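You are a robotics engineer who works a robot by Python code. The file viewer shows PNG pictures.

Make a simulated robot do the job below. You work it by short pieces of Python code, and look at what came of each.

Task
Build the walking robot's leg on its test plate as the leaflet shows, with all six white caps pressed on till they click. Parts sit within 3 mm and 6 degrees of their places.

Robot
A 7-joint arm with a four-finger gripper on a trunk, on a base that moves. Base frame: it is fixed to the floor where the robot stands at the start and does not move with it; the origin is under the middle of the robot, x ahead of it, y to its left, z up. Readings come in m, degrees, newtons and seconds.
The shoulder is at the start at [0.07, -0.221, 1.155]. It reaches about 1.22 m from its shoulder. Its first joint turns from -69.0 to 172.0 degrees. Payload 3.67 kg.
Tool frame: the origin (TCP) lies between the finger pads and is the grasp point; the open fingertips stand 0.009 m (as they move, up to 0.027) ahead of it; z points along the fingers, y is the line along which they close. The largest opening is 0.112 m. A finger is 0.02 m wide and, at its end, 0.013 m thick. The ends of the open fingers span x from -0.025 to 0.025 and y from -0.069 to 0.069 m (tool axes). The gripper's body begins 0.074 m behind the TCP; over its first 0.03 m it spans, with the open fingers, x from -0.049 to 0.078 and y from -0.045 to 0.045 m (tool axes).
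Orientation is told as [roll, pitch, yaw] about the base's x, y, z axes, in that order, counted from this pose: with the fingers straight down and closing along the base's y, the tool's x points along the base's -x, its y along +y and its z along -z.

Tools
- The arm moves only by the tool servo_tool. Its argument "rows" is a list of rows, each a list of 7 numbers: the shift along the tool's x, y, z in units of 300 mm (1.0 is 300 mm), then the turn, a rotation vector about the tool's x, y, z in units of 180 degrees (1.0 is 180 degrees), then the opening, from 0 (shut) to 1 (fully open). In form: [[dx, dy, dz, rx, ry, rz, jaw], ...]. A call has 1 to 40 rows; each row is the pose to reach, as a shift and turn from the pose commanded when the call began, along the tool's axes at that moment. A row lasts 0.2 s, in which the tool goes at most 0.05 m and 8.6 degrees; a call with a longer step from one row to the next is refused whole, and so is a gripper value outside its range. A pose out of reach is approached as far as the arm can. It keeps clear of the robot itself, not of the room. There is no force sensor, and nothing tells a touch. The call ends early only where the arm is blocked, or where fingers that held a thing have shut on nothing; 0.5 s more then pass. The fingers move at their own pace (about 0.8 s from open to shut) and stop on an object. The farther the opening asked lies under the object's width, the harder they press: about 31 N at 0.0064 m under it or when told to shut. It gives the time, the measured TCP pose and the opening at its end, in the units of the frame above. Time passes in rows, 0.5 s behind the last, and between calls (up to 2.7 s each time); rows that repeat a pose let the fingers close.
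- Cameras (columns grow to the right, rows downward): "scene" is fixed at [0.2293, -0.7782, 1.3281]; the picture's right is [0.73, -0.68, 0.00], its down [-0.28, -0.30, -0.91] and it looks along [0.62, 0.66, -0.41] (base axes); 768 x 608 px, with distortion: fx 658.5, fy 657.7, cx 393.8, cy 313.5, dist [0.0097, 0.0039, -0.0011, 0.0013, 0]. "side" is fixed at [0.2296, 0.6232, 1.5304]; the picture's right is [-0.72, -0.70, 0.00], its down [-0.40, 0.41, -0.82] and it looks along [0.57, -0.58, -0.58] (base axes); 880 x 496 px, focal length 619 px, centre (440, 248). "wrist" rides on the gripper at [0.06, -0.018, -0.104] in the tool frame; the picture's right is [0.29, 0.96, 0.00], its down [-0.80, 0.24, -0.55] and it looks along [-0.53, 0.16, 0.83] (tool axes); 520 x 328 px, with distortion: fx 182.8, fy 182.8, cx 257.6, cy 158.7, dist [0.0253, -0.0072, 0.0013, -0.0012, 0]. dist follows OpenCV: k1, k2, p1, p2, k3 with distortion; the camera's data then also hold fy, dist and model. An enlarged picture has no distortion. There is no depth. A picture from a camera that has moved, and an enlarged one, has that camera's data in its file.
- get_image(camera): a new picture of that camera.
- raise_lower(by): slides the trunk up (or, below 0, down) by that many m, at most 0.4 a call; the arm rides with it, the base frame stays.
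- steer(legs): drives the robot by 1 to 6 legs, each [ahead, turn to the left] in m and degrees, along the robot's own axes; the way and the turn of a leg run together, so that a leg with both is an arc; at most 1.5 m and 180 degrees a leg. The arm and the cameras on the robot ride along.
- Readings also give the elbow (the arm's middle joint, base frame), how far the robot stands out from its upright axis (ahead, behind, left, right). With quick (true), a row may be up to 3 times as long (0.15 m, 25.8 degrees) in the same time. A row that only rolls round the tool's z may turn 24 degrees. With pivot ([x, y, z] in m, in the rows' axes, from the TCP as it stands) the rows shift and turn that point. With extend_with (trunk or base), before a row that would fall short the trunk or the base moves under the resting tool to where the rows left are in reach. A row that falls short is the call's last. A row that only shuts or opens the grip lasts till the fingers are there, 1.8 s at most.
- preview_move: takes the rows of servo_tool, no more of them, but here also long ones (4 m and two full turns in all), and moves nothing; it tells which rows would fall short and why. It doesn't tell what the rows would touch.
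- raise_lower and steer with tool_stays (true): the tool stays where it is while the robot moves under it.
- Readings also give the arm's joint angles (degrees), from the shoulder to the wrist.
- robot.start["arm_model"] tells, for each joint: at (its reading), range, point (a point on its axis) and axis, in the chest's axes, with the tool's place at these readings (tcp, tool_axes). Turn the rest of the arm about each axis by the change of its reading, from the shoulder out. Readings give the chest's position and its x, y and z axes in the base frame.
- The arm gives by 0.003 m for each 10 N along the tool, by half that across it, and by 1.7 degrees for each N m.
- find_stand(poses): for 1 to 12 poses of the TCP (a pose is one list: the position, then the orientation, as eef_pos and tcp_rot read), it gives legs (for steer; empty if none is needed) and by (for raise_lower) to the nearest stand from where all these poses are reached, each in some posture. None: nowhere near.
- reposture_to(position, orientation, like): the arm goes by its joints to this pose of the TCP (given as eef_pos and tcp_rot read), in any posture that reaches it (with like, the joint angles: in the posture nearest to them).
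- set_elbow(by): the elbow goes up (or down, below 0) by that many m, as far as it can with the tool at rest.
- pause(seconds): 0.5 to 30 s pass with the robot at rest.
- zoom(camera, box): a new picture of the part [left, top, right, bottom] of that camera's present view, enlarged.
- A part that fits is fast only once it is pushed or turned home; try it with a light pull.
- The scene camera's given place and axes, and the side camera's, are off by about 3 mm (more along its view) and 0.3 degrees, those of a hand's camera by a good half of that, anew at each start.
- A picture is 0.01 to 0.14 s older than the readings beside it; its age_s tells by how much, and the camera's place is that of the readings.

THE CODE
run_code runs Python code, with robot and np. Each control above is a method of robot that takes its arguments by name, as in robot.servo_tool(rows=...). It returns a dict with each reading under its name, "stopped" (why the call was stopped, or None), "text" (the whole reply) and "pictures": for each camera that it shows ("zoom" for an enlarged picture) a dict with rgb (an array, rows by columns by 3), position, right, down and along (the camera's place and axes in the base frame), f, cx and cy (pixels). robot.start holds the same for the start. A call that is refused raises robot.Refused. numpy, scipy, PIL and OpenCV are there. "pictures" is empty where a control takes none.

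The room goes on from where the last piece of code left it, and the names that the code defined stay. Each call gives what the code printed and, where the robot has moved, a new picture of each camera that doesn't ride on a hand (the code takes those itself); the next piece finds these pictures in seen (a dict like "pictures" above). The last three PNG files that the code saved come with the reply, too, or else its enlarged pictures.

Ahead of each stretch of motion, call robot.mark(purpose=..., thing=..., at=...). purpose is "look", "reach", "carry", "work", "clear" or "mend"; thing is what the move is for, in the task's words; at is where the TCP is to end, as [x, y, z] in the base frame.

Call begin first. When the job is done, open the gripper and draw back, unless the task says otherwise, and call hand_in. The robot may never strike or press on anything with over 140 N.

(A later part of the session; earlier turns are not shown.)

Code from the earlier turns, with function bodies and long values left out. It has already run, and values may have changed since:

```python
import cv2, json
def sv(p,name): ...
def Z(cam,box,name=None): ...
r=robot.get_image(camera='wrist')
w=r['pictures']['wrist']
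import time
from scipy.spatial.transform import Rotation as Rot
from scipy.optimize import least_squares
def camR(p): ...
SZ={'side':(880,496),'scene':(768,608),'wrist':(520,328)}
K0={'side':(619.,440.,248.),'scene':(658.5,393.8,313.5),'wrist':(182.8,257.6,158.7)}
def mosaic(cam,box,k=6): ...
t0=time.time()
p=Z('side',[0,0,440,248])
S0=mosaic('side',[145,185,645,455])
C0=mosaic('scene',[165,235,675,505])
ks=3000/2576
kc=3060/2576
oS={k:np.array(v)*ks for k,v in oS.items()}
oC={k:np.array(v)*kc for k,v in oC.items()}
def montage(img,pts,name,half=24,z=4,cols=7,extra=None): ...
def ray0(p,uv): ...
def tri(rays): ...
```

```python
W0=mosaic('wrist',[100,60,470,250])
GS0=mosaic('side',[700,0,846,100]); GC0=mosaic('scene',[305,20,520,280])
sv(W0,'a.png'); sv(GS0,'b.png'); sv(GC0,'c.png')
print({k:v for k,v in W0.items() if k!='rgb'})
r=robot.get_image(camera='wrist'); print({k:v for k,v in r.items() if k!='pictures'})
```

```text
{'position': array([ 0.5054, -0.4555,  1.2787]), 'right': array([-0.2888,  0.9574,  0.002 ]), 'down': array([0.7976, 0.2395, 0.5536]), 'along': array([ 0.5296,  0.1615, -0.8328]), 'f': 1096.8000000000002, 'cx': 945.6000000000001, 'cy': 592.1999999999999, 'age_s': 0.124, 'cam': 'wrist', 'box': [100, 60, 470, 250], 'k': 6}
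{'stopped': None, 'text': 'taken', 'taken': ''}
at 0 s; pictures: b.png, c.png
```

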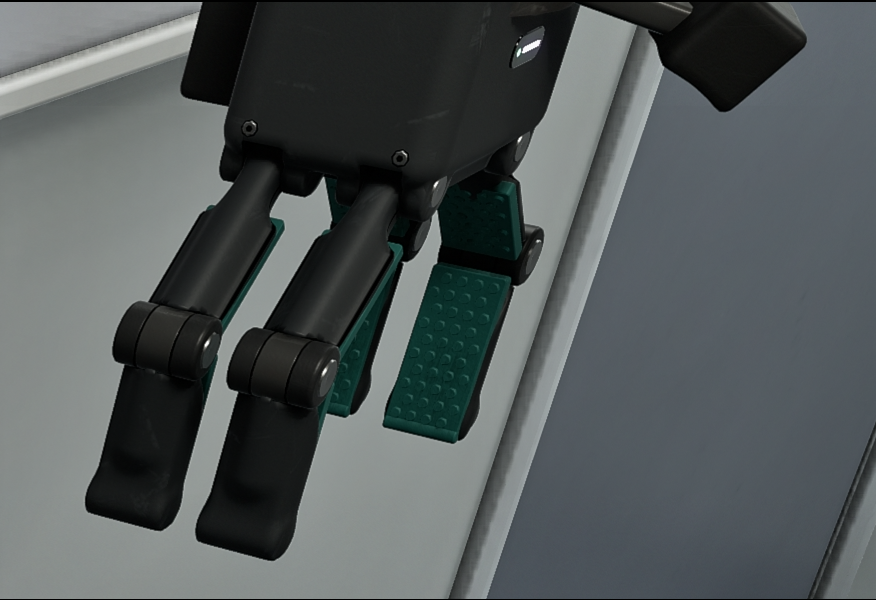

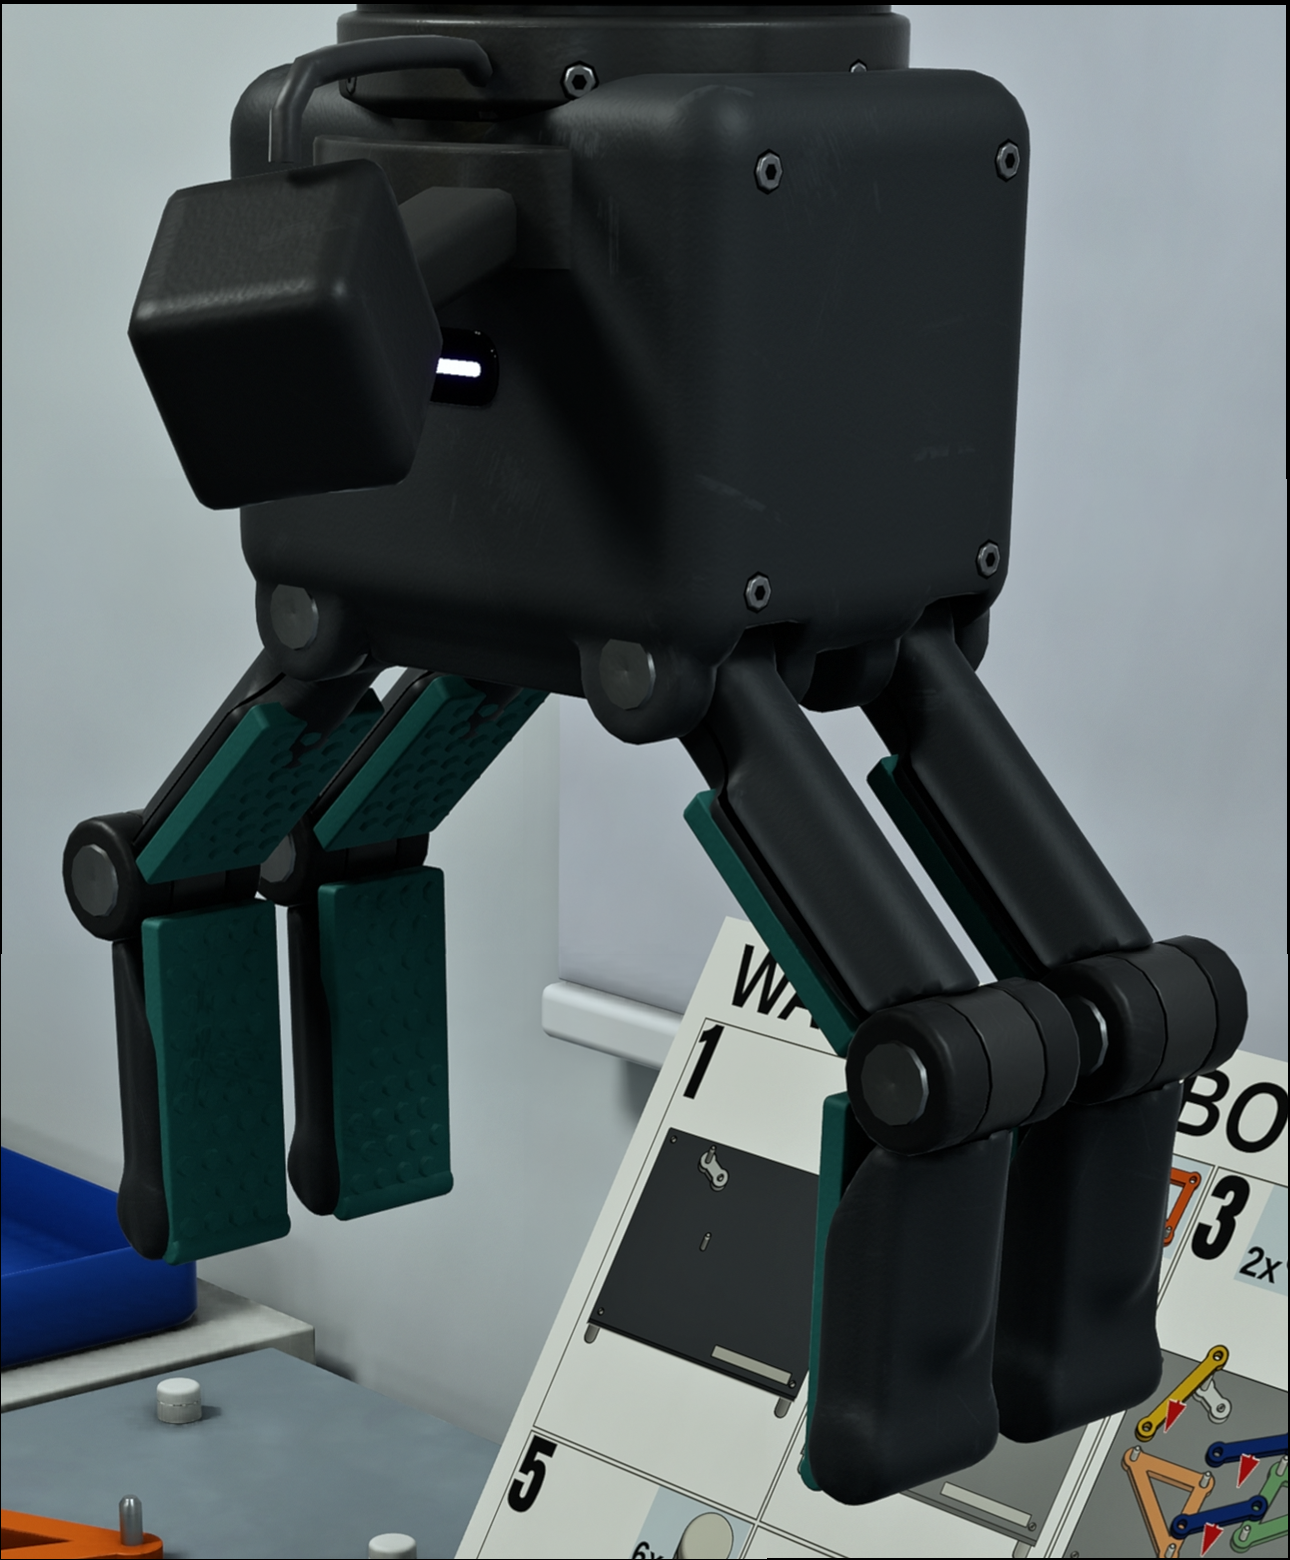

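View /workdir/runs/start0/a.png

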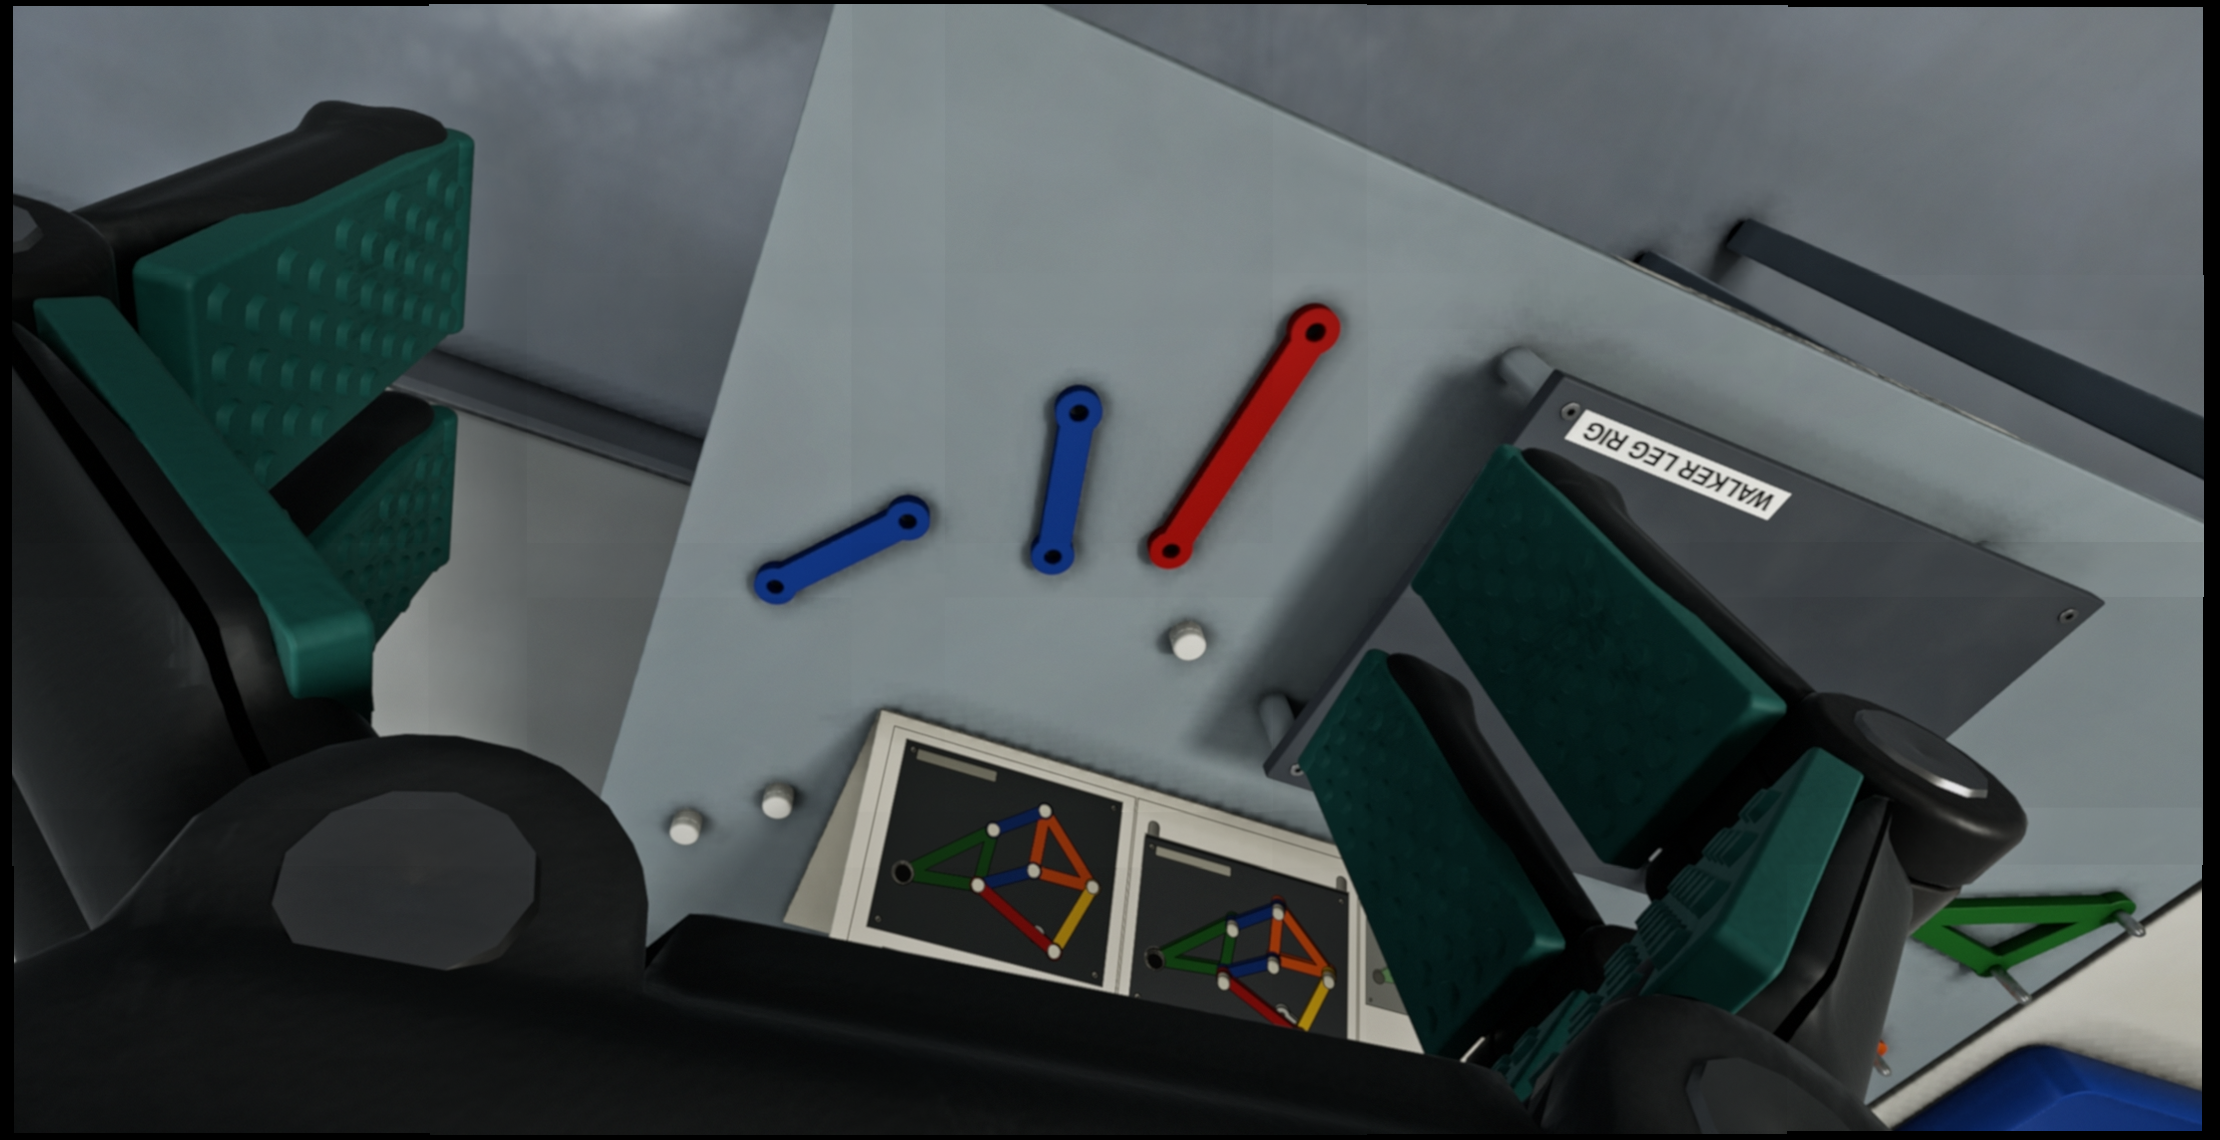

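```python
gC={'S+-1':(768,172),'S--1':(1008,160),'S+-0':(758.5,592),'S--0':(988.5,558),'J++':(293,615),'J+-':(629,673),'D++':(93,879),'D+-':(891,1082)}
gS={'S-+0':(249,127.5),'S++0':(400.5,157.5),'D++':(329,377),'D+-':(535,255),'J++':(440,191),'J+-':(522,146)}
oW={'r2':(1315.5,331.5),'r1':(1171,550.5),'b2':(1079,412),'b1':(1052.5,556),'c2':(907.5,521),'c1':(775,586),'cD':(1189,645.5),'cE':(776.5,806),'cF':(684,832),'sNR':(1570.5,411.5),'sNL':(2068,616)}
montage(GC0['rgb'],gC,'a.png',half=50,z=3,cols=4); montage(GS0['rgb'],gS,'b.png',half=30,z=4,cols=6); montage(W0['rgb'],oW,'c.png',cols=6)
```

```text
at 0 s; pictures: a.png, b.png, c.png
```

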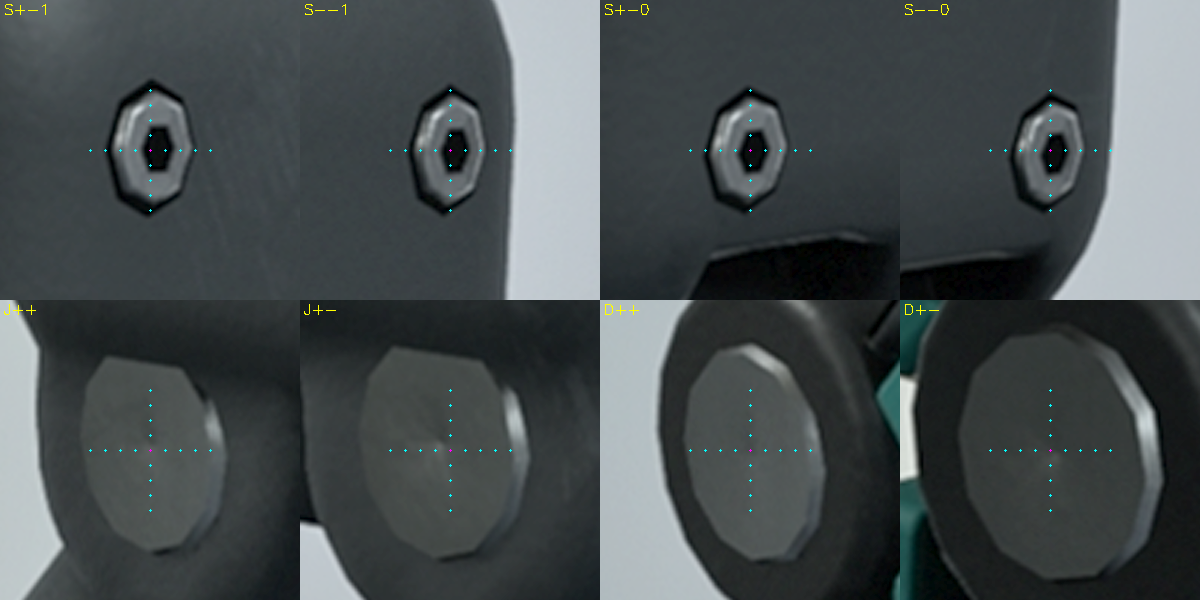

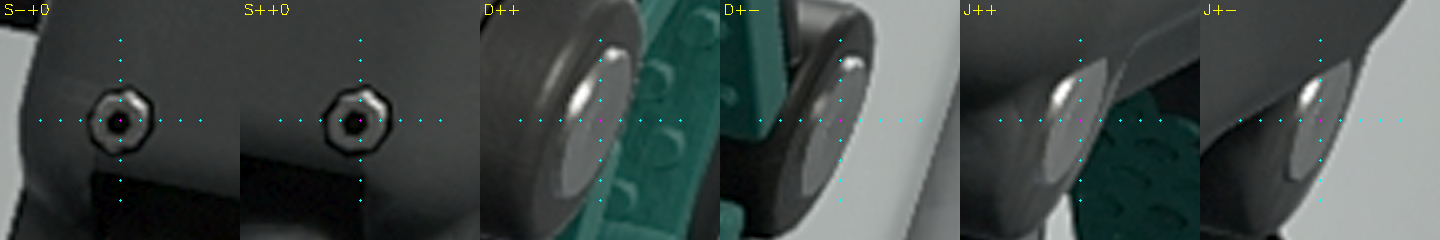

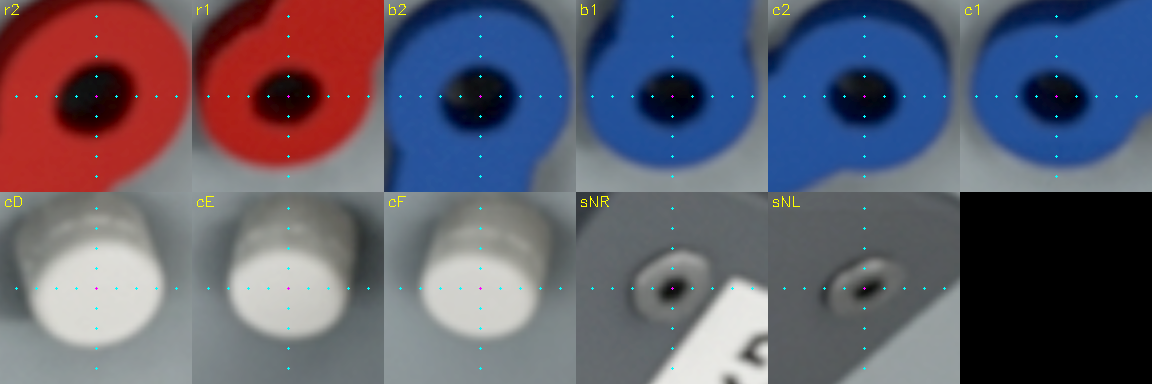

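```python
def adj(d,**kw):
    for k,v in kw.items(): d[k]=np.array(d[k],float)+np.array(v)
adj(oS,sFL=(-.3,-.7),sFR=(.7,-.7),sNR=(0,-.8),sNL=(-.3,0),P=(-.5,-.3),K=(0,-1.5),kS=(0,-.3),oH=(0,.8),o1=(-2.5,-.3),o2=(-2,0),g1=(-1.5,0),g2=(-1,.8),y2=(.5,0),r2=(-.8,-.3),b1=(1,-.3),b2=(-.6,.3),cA=(0,-1),cB=(0,-1),cC=(-.5,-2),cD=(0,-1))
adj(oC,sFL=(0,-.5),sFR=(0,-.3),sNR=(0,.3),sNL=(-.3,-.8),P=(.7,-.5),K=(0,-.8),kS=(-.2,-1),oH=(.5,-.6),o1=(-.5,-.7),o2=(-.3,0),g1=(.8,-.8),g2=(.3,0),y1=(0,.3),r1=(.6,.3),b1=(0,.5),b2=(.8,.5),c1=(-.5,0),c2=(1,0),cC=(.5,-.6),cD=(-.5,1),cE=(-2,0),cF=(-1,0))
gC={k:np.array(v,float) for k,v in gC.items()}; gS={k:np.array(v,float) for k,v in gS.items()}
for k,v in {'S+-1':(2.5,-.7),'S--1':(1.5,0),'S+-0':(1,0),'S--0':(1.7,.8),'J++':(-1,-1),'J+-':(-4,-1.5),'D++':(-1,1),'D+-':(0,2.5)}.items(): gC[k]+=v
for k,v in {'S-+0':(-.3,.4),'S++0':(-1.4,.4),'D++':(-.7,1),'D+-':(-.8,1.7),'J++':(-.3,0),'J+-':(.6,-.5)}.items(): gS[k]+=v
adj(oW,r2=(-.5,.7),r1=(-.3,.2),b2=(-.3,.3),b1=(-.2,.2),c2=(-.2,.2),c1=(0,.3),cD=(.2,1.2),cE=(0,1),cF=(0,1.3),sNR=(0,.2),sNL=(.3,0))
R0=np.diag([-1.,1,-1])
def Rof(rpy): return Rot.from_euler('xyz',rpy,degrees=True).as_matrix()@R0
def rv(v): return cv2.Rodrigues(np.array(v,float))[0]
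st=robot.start
Rt=Rof(st['tcp_rot']); Rm=Rt.T@camR(W0); tm=Rt.T@(W0['position']-np.array(st['eef_pos'])); print(Rm.T,tm)
POSE={0:(np.array(st['eef_pos']),Rt)}
FIX={c:(np.array(st['pictures'][c]['position']),camR(st['pictures'][c])) for c in('scene','side')}
PAR={}; PRI={}; OBS=[]; CON=[]
def par(n,v,s=None):
    PAR[n]=np.atleast_1d(np.array(v,float)).copy()
    if s is not None: PRI[n]=(PAR[n].copy(),np.ones(len(PAR[n]))*s)
d2r=np.pi/180
for c in FIX: par(c,np.zeros(6),np.array([.003,.003,.005,.3*d2r,.3*d2r,.3*d2r]))
par('wrist',np.zeros(6),np.array([.0018,.0018,.003,.18*d2r,.18*d2r,.18*d2r]))
PS=np.array([.0004]*3+[.1*d2r]*3)
par('pose0',np.zeros(6),PS)
def tool(i,P=PAR):
    t,R=POSE[i]; d=P.get('pose%s'%i,np.zeros(6)); return t+d[:3],rv(d[3:])@R
def campose(p,P=PAR):
    c=p['cam']; d=P[c]
    if c=='wrist':
        t,R=tool(p['pose'],P); t,R=t+R@tm,R@Rm
    else: t,R=FIX[c]
    return t+R@d[:3],R@rv(d[3:])
def proj(p,X,P=PAR):
    t,R=campose(p,P); x=(np.asarray(X)-t)@R
    return x[...,:2]/x[...,2:]*p['f']+np.array([p['cx']-.5,p['cy']-.5])
def ray(p,uv):
    t,R=campose(p); d=R@np.array([(uv[0]+.5-p['cx'])/p['f'],(uv[1]+.5-p['cy'])/p['f'],1]); return t,d/np.linalg.norm(d)
def onz(p,uv,z):
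    o,d=ray(p,uv); return o+d*(z-o[2])/d[2]
for p in (S0,C0,W0,GS0,GC0): p['pose']=0
ZG={}
def wp(n,P=PAR): return np.r_[P[n],P[ZG[n]]]
def addpt(n,xy,zg): par(n,xy[:2]); ZG[n]=zg
grp={'zscrew':['sFL','sFR','sNR','sNL'],'zP':['P'],'zK':['K'],'zkS':['kS'],'zhole':['oH','y1','y2','r1','r2','b1','b2','c1','c2'],'zpin':['o1','o2','g2'],'zpinL':['g1'],'zfoot':['gF'],'zcap':['cA','cB','cC','cD','cE','cF']}
for g,z in dict(zscrew=.863,zP=.888,zK=.897,zkS=.872,zhole=.818,zpin=.837,zpinL=.846,zfoot=.821,zcap=.823).items():
    par(g,z)
    for n in grp[g]:
        addpt(n,onz(S0,oS[n],z) if n in oS else onz(C0,oC[n],z),g)
def obs(p,n,uv,s=.6): OBS.append((p,n,(lambda P,n=n:wp(n,P)),np.array(uv,float),s))
for p,o in((S0,oS),(C0,oC),(W0,oW)):
    for n,uv in o.items(): obs(p,n,uv,1.5 if n in grp['zcap']+['gF'] else .6)
par('gS',[.022,.037,-.085,-.14],.02); par('gJ',[.03,.025,-.075],.02); par('gD0',[.028,.063,-.04],.02)
def gpt(n,i,P=PAR):
    sx=1 if n[1]=='+' else -1; sy=1 if n[2]=='+' else -1
    if n[0]=='S': g=P['gS']; x=np.array([sx*g[0],sy*g[1],g[2+int(n[3])]])
    else:
        g=P['gJ'] if n[0]=='J' else P['gD%s'%i]; x=g*[sx,sy,1]
    t,R=tool(i,P); return t+R@x
def gobs(p,n,uv,s=None): OBS.append((p,n,(lambda P,n=n,i=p['pose']:gpt(n,i,P)),np.array(uv,float),s or(.6 if n[0]=='S' else 1.2)))
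for n,uv in gC.items(): gobs(GC0,n,uv)
for n,uv in gS.items(): gobs(GS0,n,uv)
def solve(show=2.):
    names=list(PAR); idx=np.cumsum([0]+[len(PAR[n]) for n in names])
    def un(x): return {n:x[idx[i]:idx[i+1]] for i,n in enumerate(names)}
    def res(x):
        P=un(x)
        return np.concatenate([(proj(p,f(P),P)-uv)/s for p,n,f,uv,s in OBS]+[(P[n]-m)/s for n,(m,s) in PRI.items()]+[np.atleast_1d(c(P)) for c in CON])
    r=least_squares(res,np.concatenate([PAR[n] for n in names]),x_scale=1e-3,method='lm')
    PAR.update({k:v.copy() for k,v in un(r.x).items()})
    global SD
    SD=un(np.sqrt(np.diag(np.linalg.pinv(r.jac.T@r.jac))))
    print('chi2',round(2*r.cost,1),'dof',len(r.fun)-len(r.x))
    for p,n,f,uv,s in OBS:
        e=proj(p,f(PAR))-uv
        if np.linalg.norm(e)/s>show: print('  ',p['cam'],p['pose'],n,e.round(1))
solve()
for n in PAR: print(n,PAR[n],SD[n]*1000)
```

```text
[[ 0.2905  0.9569 -0.0015]
 [-0.7962  0.2409 -0.555 ]
 [-0.5307  0.1624  0.8318]] [ 0.0613 -0.0192 -0.1048]
chi2 14.9 dof 89
scene [-0.0013  0.0023  0.0011 -0.003   0.0065  0.0005] [0.9528 1.6462 1.9378 0.2819 1.6691 0.7857]
side [-0.0008 -0.0004  0.0007 -0.0013 -0.0042 -0.0039] [2.159  1.9107 3.7285 0.5724 1.4576 1.0424]
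wrist [-0.0005  0.0014  0.0002  0.0002 -0.0021 -0.001 ] [0.5838 1.2312 1.5313 2.0434 1.4176 1.2537]
pose0 [ 0.     -0.      0.      0.0002 -0.001   0.0006] [0.3953 0.3965 0.3974 0.8675 1.1025 1.4538]
zscrew [0.8568] [2.1557]
sFL [0.8516 0.1173] [1.4453 2.0393]
sFR [ 0.8294 -0.1674] [1.1806 1.1667]
sNR [ 0.6144 -0.1507] [0.709 1.078]
sNL [0.6366 0.1342] [1.0642 1.9893]
zP [0.8816] [2.1071]
P [0.7385 0.0259] [1.0752 1.6839]
zK [0.8906] [2.0932]
K [0.8322 0.0607] [1.3277 1.847 ]
zkS [0.8657] [2.1428]
kS [0.8152 0.0359] [1.2696 1.7598]
zhole [0.8103] [2.2712]
oH [0.9544 0.3055] [1.9404 2.7133]
y1 [1.005  0.1209] [1.9265 2.1583]
y2 [1.1017 0.0976] [2.2682 2.1732]
r1 [ 0.7492 -0.2646] [0.9327 0.8535]
r2 [ 0.6257 -0.2484] [0.6641 0.8127]
b1 [ 0.7695 -0.3201] [0.9807 0.7597]
b2 [ 0.6924 -0.3352] [0.7628 0.6674]
c1 [ 0.8277 -0.45  ] [1.1766 0.7366]
c2 [ 0.7712 -0.3954] [0.9846 0.675 ]
zpin [0.8276] [2.2449]
o1 [1.0302 0.2714] [2.1396 2.6516]
o2 [0.991  0.3767] [2.1297 2.9708]
g2 [0.8241 0.4178] [1.7543 3.0156]
zpinL [0.8368] [2.2301]
g1 [0.89   0.3861] [1.8709 2.9419]
zfoot [0.8124] [2.3133]
gF [0.8672 0.2913] [1.7446 2.6352]
zcap [0.8148] [2.2715]
cA [1.1408 0.3822] [2.6302 3.1114]
cB [1.0904 0.1993] [2.3044 2.4956]
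cC [0.8672 0.2404] [1.6694 2.4706]
cD [ 0.7989 -0.2332] [1.1287 1.0194]
cE [ 0.9763 -0.4167] [1.8023 0.9877]
cF [ 1.0135 -0.4652] [1.9529 1.0379]
gS [ 0.0189  0.0406 -0.0895 -0.1314] [0.0866 0.3688 1.7616 1.782 ]
gJ [ 0.0267  0.028  -0.0805] [0.3093 0.1715 1.7619]
gD0 [ 0.0267  0.069  -0.0426] [0.3098 0.2906 1.7588]
at 0 s; pictures: none, as the robot has not moved
```

```python
def rect(p,O,ex,ey,nx,ny,res):
    u,v=np.meshgrid(np.arange(nx),np.arange(ny))
    X=np.array(O)+res*(u[...,None]*np.array(ex)+v[...,None]*np.array(ey))
    uv=proj(p,X).astype(np.float32)
    return cv2.remap(p['rgb'],uv[...,0],uv[...,1],cv2.INTER_CUBIC)
def gam(t,g=.6): return (255*(t/255.)**g).astype(np.uint8)
def grid(im,step,col=(255,255,0),x0=0,y0=0,sc=1):
    im=im.copy()
    for x in range(0,im.shape[1],step):
        im[::4,x]=col; cv2.putText(im,'%g'%(x0+x*sc),(x+2,10),0,.35,col,1)
    for y in range(0,im.shape[0],step):
        im[y,::4]=col; cv2.putText(im,'%g'%(y0+y*sc),(2,y-2),0,.35,col,1)
    return im
t,R=tool(0)
a=grid(gam(rect(GC0,t+R@[.035,.056,-.05],-R[:,0],R[:,2],700,700,1e-4)),50,x0=-35,y0=-50,sc=.1)
b=grid(gam(rect(GC0,t+R@[.025,.085,-.05],-R[:,1],R[:,2],400,700,1e-4)),50,x0=-85,y0=-50,sc=.1)
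c=grid(gam(rect(GC0,t+R@[.025,-.045,-.05],-R[:,1],R[:,2],400,700,1e-4)),50,x0=45,y0=-50,sc=.1)
sv(np.hstack([a,b,c]),'a.png')
L=lambda a,b:round(1000*np.linalg.norm(PAR[a]-PAR[b]),2)
print({a+b:L(a,b) for a,b in[('y1','y2'),('r1','r2'),('b1','b2'),('c1','c2'),('oH','o1'),('oH','o2'),('o1','o2'),('g1','g2'),('g1','gF'),('g2','gF'),('K','kS'),('P','kS'),('P','K'),('sFL','sFR'),('sNL','sNR'),('sFL','sNL'),('sFR','sNR')]})
lf={'sFL':(1677.5,437),'sFR':(2013,589),'sNR':(1874,899),'sNL':(1553,721.5),'K':(1731.5,486),'A':(1634,586),'P':(1724,631.5),'B':(1672,737.5),'C':(1826,621),'D':(1772,717),'F':(1949,663.5)}
lf={k:np.array(v)*kc for k,v in lf.items()}
montage(C0['rgb'],lf,'b.png',half=30,cols=6)
```

```text
{'y1y2': np.float64(99.46), 'r1r2': np.float64(124.61), 'b1b2': np.float64(78.61), 'c1c2': np.float64(78.6), 'oHo1': np.float64(83.14), 'oHo2': np.float64(80.05), 'o1o2': np.float64(112.29), 'g1g2': np.float64(73.1), 'g1gF': np.float64(97.58), 'g2gF': np.float64(133.68), 'KkS': np.float64(30.0), 'PkS': np.float64(77.4), 'PK': np.float64(99.99), 'sFLsFR': np.float64(285.65), 'sNLsNR': np.float64(285.72), 'sFLsNL': np.float64(215.7), 'sFRsNR': np.float64(215.63)}
at 0 s; pictures: a.png, b.png
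```

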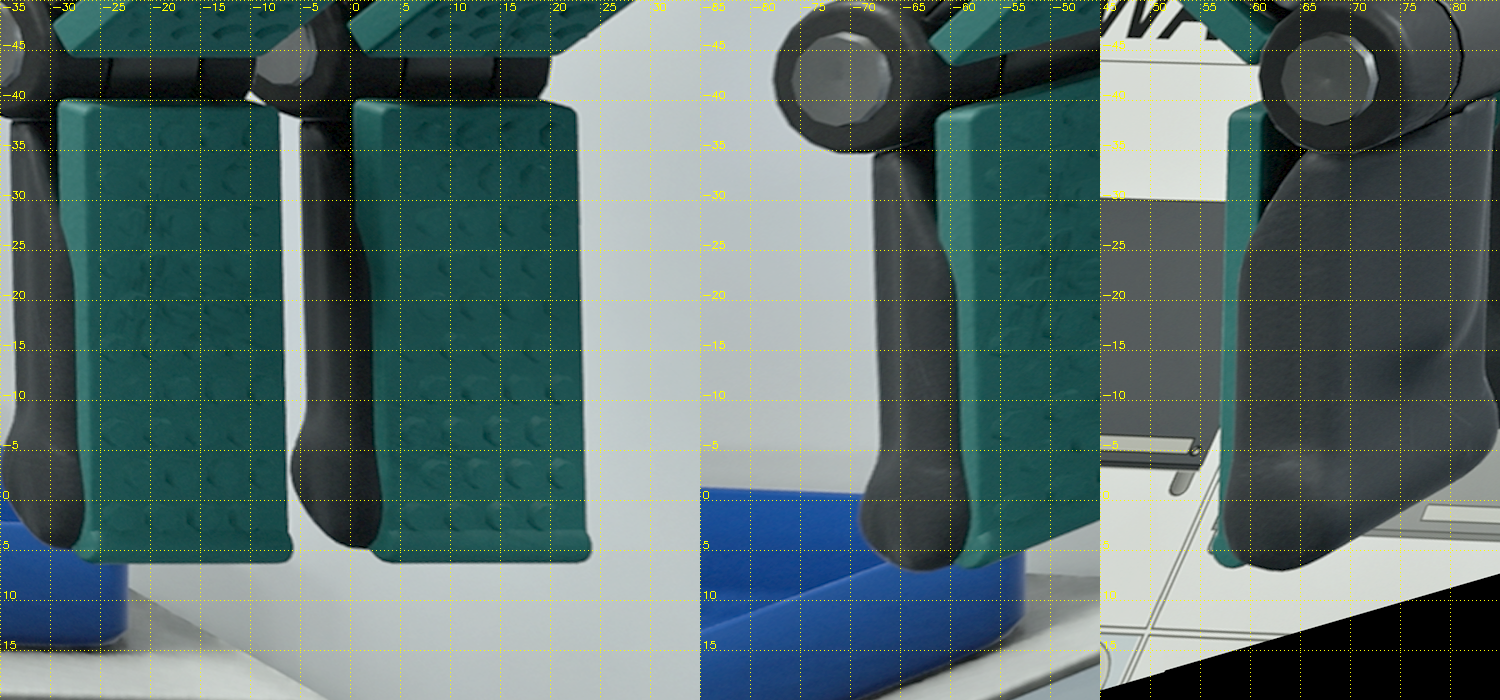

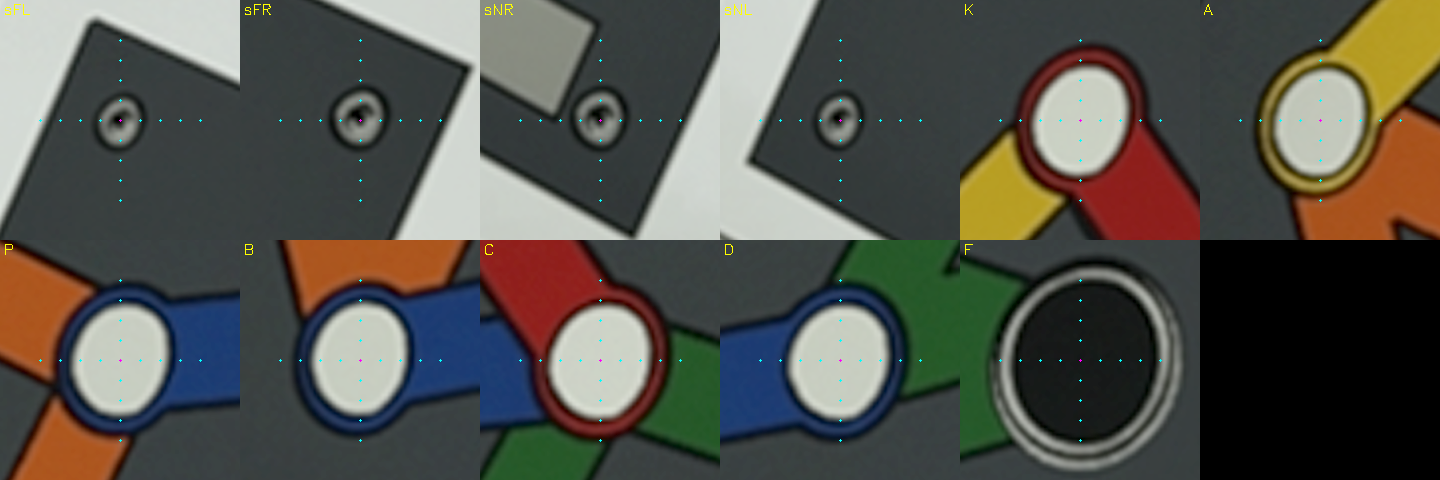

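```python
CON.append(lambda P:(P['gD0'][2]+.0496-.009)/.0006)
solve()
for n in ['scene','side','wrist','zscrew','zP','zK','zkS','zhole','zpin','zpinL','zfoot','zcap','P','K','gS','gJ','gD0']: print(n,PAR[n],SD[n]*1000)
adj(lf,sFL=(-.2,.2),sFR=(0,-.6),sNR=(0,-.4),sNL=(-.3,-.2),K=(.3,.2),A=(-.2,.6),B=(0,-.2),C=(.3,.5),D=(-.3,.5),F=(1.5,1))
sn=['sFL','sFR','sNR','sNL']
H=cv2.getPerspectiveTransform(np.float32([lf[k] for k in sn]),np.float32([PAR[k] for k in sn]))
LF={k:cv2.perspectiveTransform(np.array([[v]]),H)[0,0] for k,v in lf.items()}
def cc(a,ra,b,rb,near):
    d=np.linalg.norm(b-a); e=(b-a)/d; x=(ra*ra-rb*rb+d*d)/2/d; h=np.sqrt(ra*ra-x*x); n=np.array([-e[1],e[0]])
    return min([a+e*x+n*h,a+e*x-n*h],key=lambda q:np.linalg.norm(q-near))
l=lambda a,b:np.linalg.norm(PAR[a]-PAR[b])
def targets():
    T={'P':PAR['P'],'K':PAR['K']}
    T['A']=cc(T['P'],l('oH','o1'),T['K'],l('y1','y2'),LF['A'])
    T['B']=cc(T['P'],l('oH','o2'),T['A'],l('o1','o2'),LF['B'])
    T['C']=cc(T['P'],l('b1','b2'),T['K'],l('r1','r2'),LF['C'])
    T['D']=cc(T['B'],l('b1','b2'),T['C'],l('g1','g2'),LF['D'])
    T['F']=cc(T['C'],l('g1','gF'),T['D'],l('g2','gF'),LF['F'])
    return T
T=targets()
for k in T: print(k,T[k],LF[k],(T[k]-LF[k])*1000)
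print({a+b:round(1000*float(np.linalg.norm(LF[a]-LF[b])),1) for a,b in['KA','KC','PA','PB','AB','PC','BD','CD','CF','DF','PK']})
cr=lambda a,b:a[0]*b[1]-a[1]*b[0]
print(cr(PAR['o1']-PAR['oH'],PAR['o2']-PAR['oH']),cr(T['A']-T['P'],T['B']-T['P']),cr(PAR['g2']-PAR['g1'],PAR['gF']-PAR['g1']),cr(T['D']-T['C'],T['F']-T['C']))
def circ(c,r,n=48):
    a=np.linspace(0,2*np.pi,n,endpoint=False); return np.array(c)+r*np.c_[np.cos(a),np.sin(a),0*a]
def over(p,X,pts,half=.016,n=380,label='',g=.7):
    t,R=campose(p); s=p['f']/((X-t)@R[:,2]); z=n/2/(half*s); u,v=proj(p,X)
    M=np.array([[z,0,n/2-z*u],[0,z,n/2-z*v]],float)
    im=gam(cv2.warpAffine(p['rgb'],M,(n,n),flags=cv2.INTER_CUBIC),g)
    cols=[(0,255,255),(255,0,255),(255,255,0),(0,255,0),(255,128,0)]
    for i,Q in enumerate(pts):
        for q in np.atleast_2d(proj(p,Q))*z+M[:,2]: cv2.circle(im,(int(round(q[0]*8)),int(round(q[1]*8))),8,cols[i%5],-1,cv2.LINE_AA,3)
    cv2.putText(im,label,(3,14),0,0.5,(255,255,0),1)
    return im
def sheet(ts,name,cols=4):
    ts=list(ts)
    while len(ts)%cols: ts.append(np.zeros_like(ts[0]))
    sv(np.vstack([np.hstack(ts[i:i+cols]) for i in range(0,len(ts),cols)]),name)
ez=np.array([0,0,1.])
ts=[]
for p,n in[(C0,'b2'),(S0,'oH')]:
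    X=wp(n)+.0002*ez; ts.append(over(p,X,[circ(X,.01),circ(X,.004),circ(X-.008*ez,.01)],label=n))
for p,n in[(C0,'cD'),(S0,'cC')]:
    X=wp(n); ts.append(over(p,X-.005*ez,[circ(X,.008),circ(X-.012*ez,.008)],label=n))
for p,n,h in[(C0,'P',.026),(S0,'P',.026),(S0,'K',.026),(S0,'g2',.017)]:
    X=wp(n); ts.append(over(p,X-h/2*ez,[circ(X,.002,16),circ(X-.003*ez,.0035,24),circ(X-h*ez,.0035,24)],label=n))
sheet(ts,'a.png')
```

```text
chi2 16.1 dof 90
scene [-0.0013  0.0039  0.0018 -0.003   0.0067  0.0005] [0.952  0.7545 1.8225 0.2819 1.6658 0.7849]
side [-0.0008  0.0009  0.0017 -0.0014 -0.0042 -0.0038] [2.1587 1.4695 3.6025 0.5704 1.4576 1.0407]
wrist [-0.0005  0.0007  0.0017  0.0007 -0.0022 -0.001 ] [0.584  1.0676 0.7276 1.9845 1.415  1.2527]
zscrew [0.855] [1.4277]
zP [0.8799] [1.355]
zK [0.8889] [1.3316]
zkS [0.8639] [1.4071]
zhole [0.8085] [1.587]
zpin [0.8259] [1.5511]
zpinL [0.835] [1.531]
zfoot [0.8106] [1.65]
zcap [0.8131] [1.5898]
P [0.7385 0.0259] [1.0734 1.6835]
K [0.8323 0.0606] [1.3259 1.8465]
gS [ 0.0189  0.0406 -0.0877 -0.1296] [0.0866 0.3686 0.6053 0.6639]
gJ [ 0.0266  0.028  -0.0787] [0.3091 0.1715 0.5954]
gD0 [ 0.0267  0.069  -0.0408] [0.3094 0.2906 0.5679]
P [0.7385 0.0259] [0.7381 0.0259] [ 0.3991 -0.0623]
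K [0.8323 0.0606] [0.8321 0.0605] [0.2205 0.0745]
A [0.7453 0.1087] [0.7445 0.1085] [0.7089 0.2033]
B [0.6592 0.0366] [0.6588 0.036 ] [0.3883 0.5646]
C [ 0.7689 -0.0466] [ 0.7686 -0.0467] [0.2429 0.0802]
D [ 0.6972 -0.0322] [ 0.6967 -0.0327] [0.5308 0.4981]
F [ 0.7702 -0.1442] [ 0.7708 -0.1441] [-0.5778 -0.0922]
{'KA': 99.8, 'KC': 124.6, 'PA': 82.8, 'PB': 80.0, 'AB': 112.3, 'PC': 78.8, 'BD': 78.5, 'CD': 73.3, 'CF': 97.4, 'DF': 133.8, 'PK': 100.1}
0.006645836316338244 0.0066458363163382494 0.006973305403270335 0.006973305403270331
at 0 s; pictures: a.png
```

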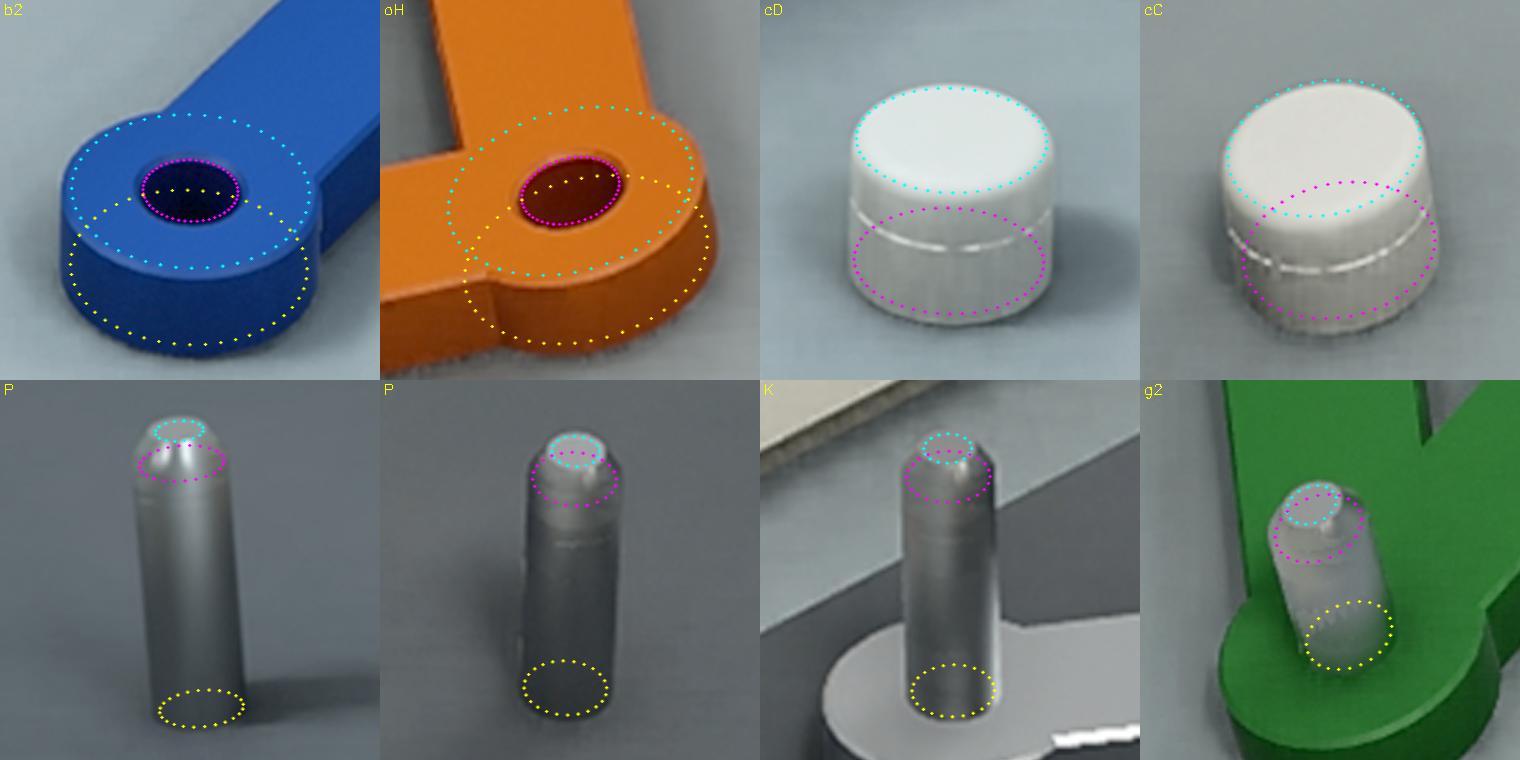

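```python
ZT=.8001; ZPL=.854
def nat(cam): 
    f,cx,cy=K0[cam]; return dict(cam=cam,f=f,cx=cx,cy=cy,pose=0)
NS,NC=nat('side'),nat('scene')
LE={}
LE['BL']=tri([ray(S0,np.array([1280,507])*ks),ray(C0,np.array([990,465])*kc)])
LE['BR']=tri([ray(S0,np.array([2049,108])*ks),ray(C0,np.array([1915,990])*kc)])
LE['TR']=tri([ray(NS,(502,74.5)),ray(NC,(635,227))])
LE['TL']=tri([ray(NS,(336,128.5)),ray(GC0,(726,916))])
for k,v in LE.items(): print(k,v)
print('foot back R',onz(C0,np.array([2322,768])*kc,ZT+.002),'foot back L',onz(S0,np.array([986,286])*ks,ZT+.002))
print('table NR',onz(NS,(718,256),ZT),'NL',onz(NC,(92,308),ZT),'FR',onz(NC,(735,408),ZT),'FL',onz(NS,(122,306),ZT))
print('tray end',tri([ray(S0,np.array([200,45])*ks),ray(GC0,(548,1010))]))
poses=[[*PAR['cA'],.83,0,0,0],[*PAR['cF'],.83,0,0,0],[*PAR['g2'],.83,0,0,0],[.66,.03,.9,0,0,0],[.69,-.26,.83,0,0,0],[*PAR['cA'],.98,0,0,0]]
r=robot.find_stand(poses=[[float(x) for x in p] for p in poses]); print(r['text'])
ang=lambda v:np.degrees(np.arctan2(v[1],v[0]))
print('orange',ang(PAR['o2']-PAR['o1']),ang(T['B']-T['A']),'green',ang(PAR['gF']-PAR['g2']),ang(T['F']-T['D']))
print('yellow',ang(PAR['y2']-PAR['y1']),ang(T['K']-T['A']),'red',ang(PAR['r1']-PAR['r2']),ang(T['K']-T['C']))
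print('blue',ang(PAR['b1']-PAR['b2']),ang(PAR['c1']-PAR['c2']),ang(T['C']-T['P']),ang(T['D']-T['B']))
a=grid(gam(rect(S0,[1.16,.45,.8088],[0,-1,0],[-1,0,0],1000,950,4e-4),.8),125,x0=-450,y0=-1160,sc=.4)
sv(a,'a.png')
```

```text
BL (array([0.926 , 0.0409, 0.8052]), [np.float64(0.00039072222387521733), np.float64(0.0003907222238752948)])
BR (array([ 0.8939, -0.3764,  0.8055]), [np.float64(6.300519963043227e-05), np.float64(6.300519963018605e-05)])
TR (array([ 1.0407, -0.3886,  1.0645]), [np.float64(0.0006233420319681712), np.float64(0.000623342031968327)])
TL (array([1.0742, 0.0284, 1.0647]), [np.float64(0.0003684506236484237), np.float64(0.0003684506236482613)])
foot back R [ 1.0862 -0.3908  0.8021] foot back L [1.117  0.0269 0.8021]
table NR [ 0.5337 -0.4752  0.8001] NL [0.6089 0.4693 0.8001] FR [ 1.1515 -0.5306  0.8001] FL [1.2266 0.4221 0.8001]
tray end (array([1.2263, 0.2632, 0.9682]), [np.float64(0.0010673032662251718), np.float64(0.0010673032662250476)])
legs: [[0.0, 31.0], [0.4373, 0.0], [0.0, -1.0]]
by: -0.4
orange 110.4174804558698 -140.01991836542194 green -71.2087694349656 -56.90673121389541
yellow -13.551219898175521 -28.937226831885603 red -7.458558068646639 59.403741659583105
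blue 11.044415237729456 -44.00764146215749 -67.30084484006638 -61.090417782138104
at 0 s; pictures: scene, side, a.png
```

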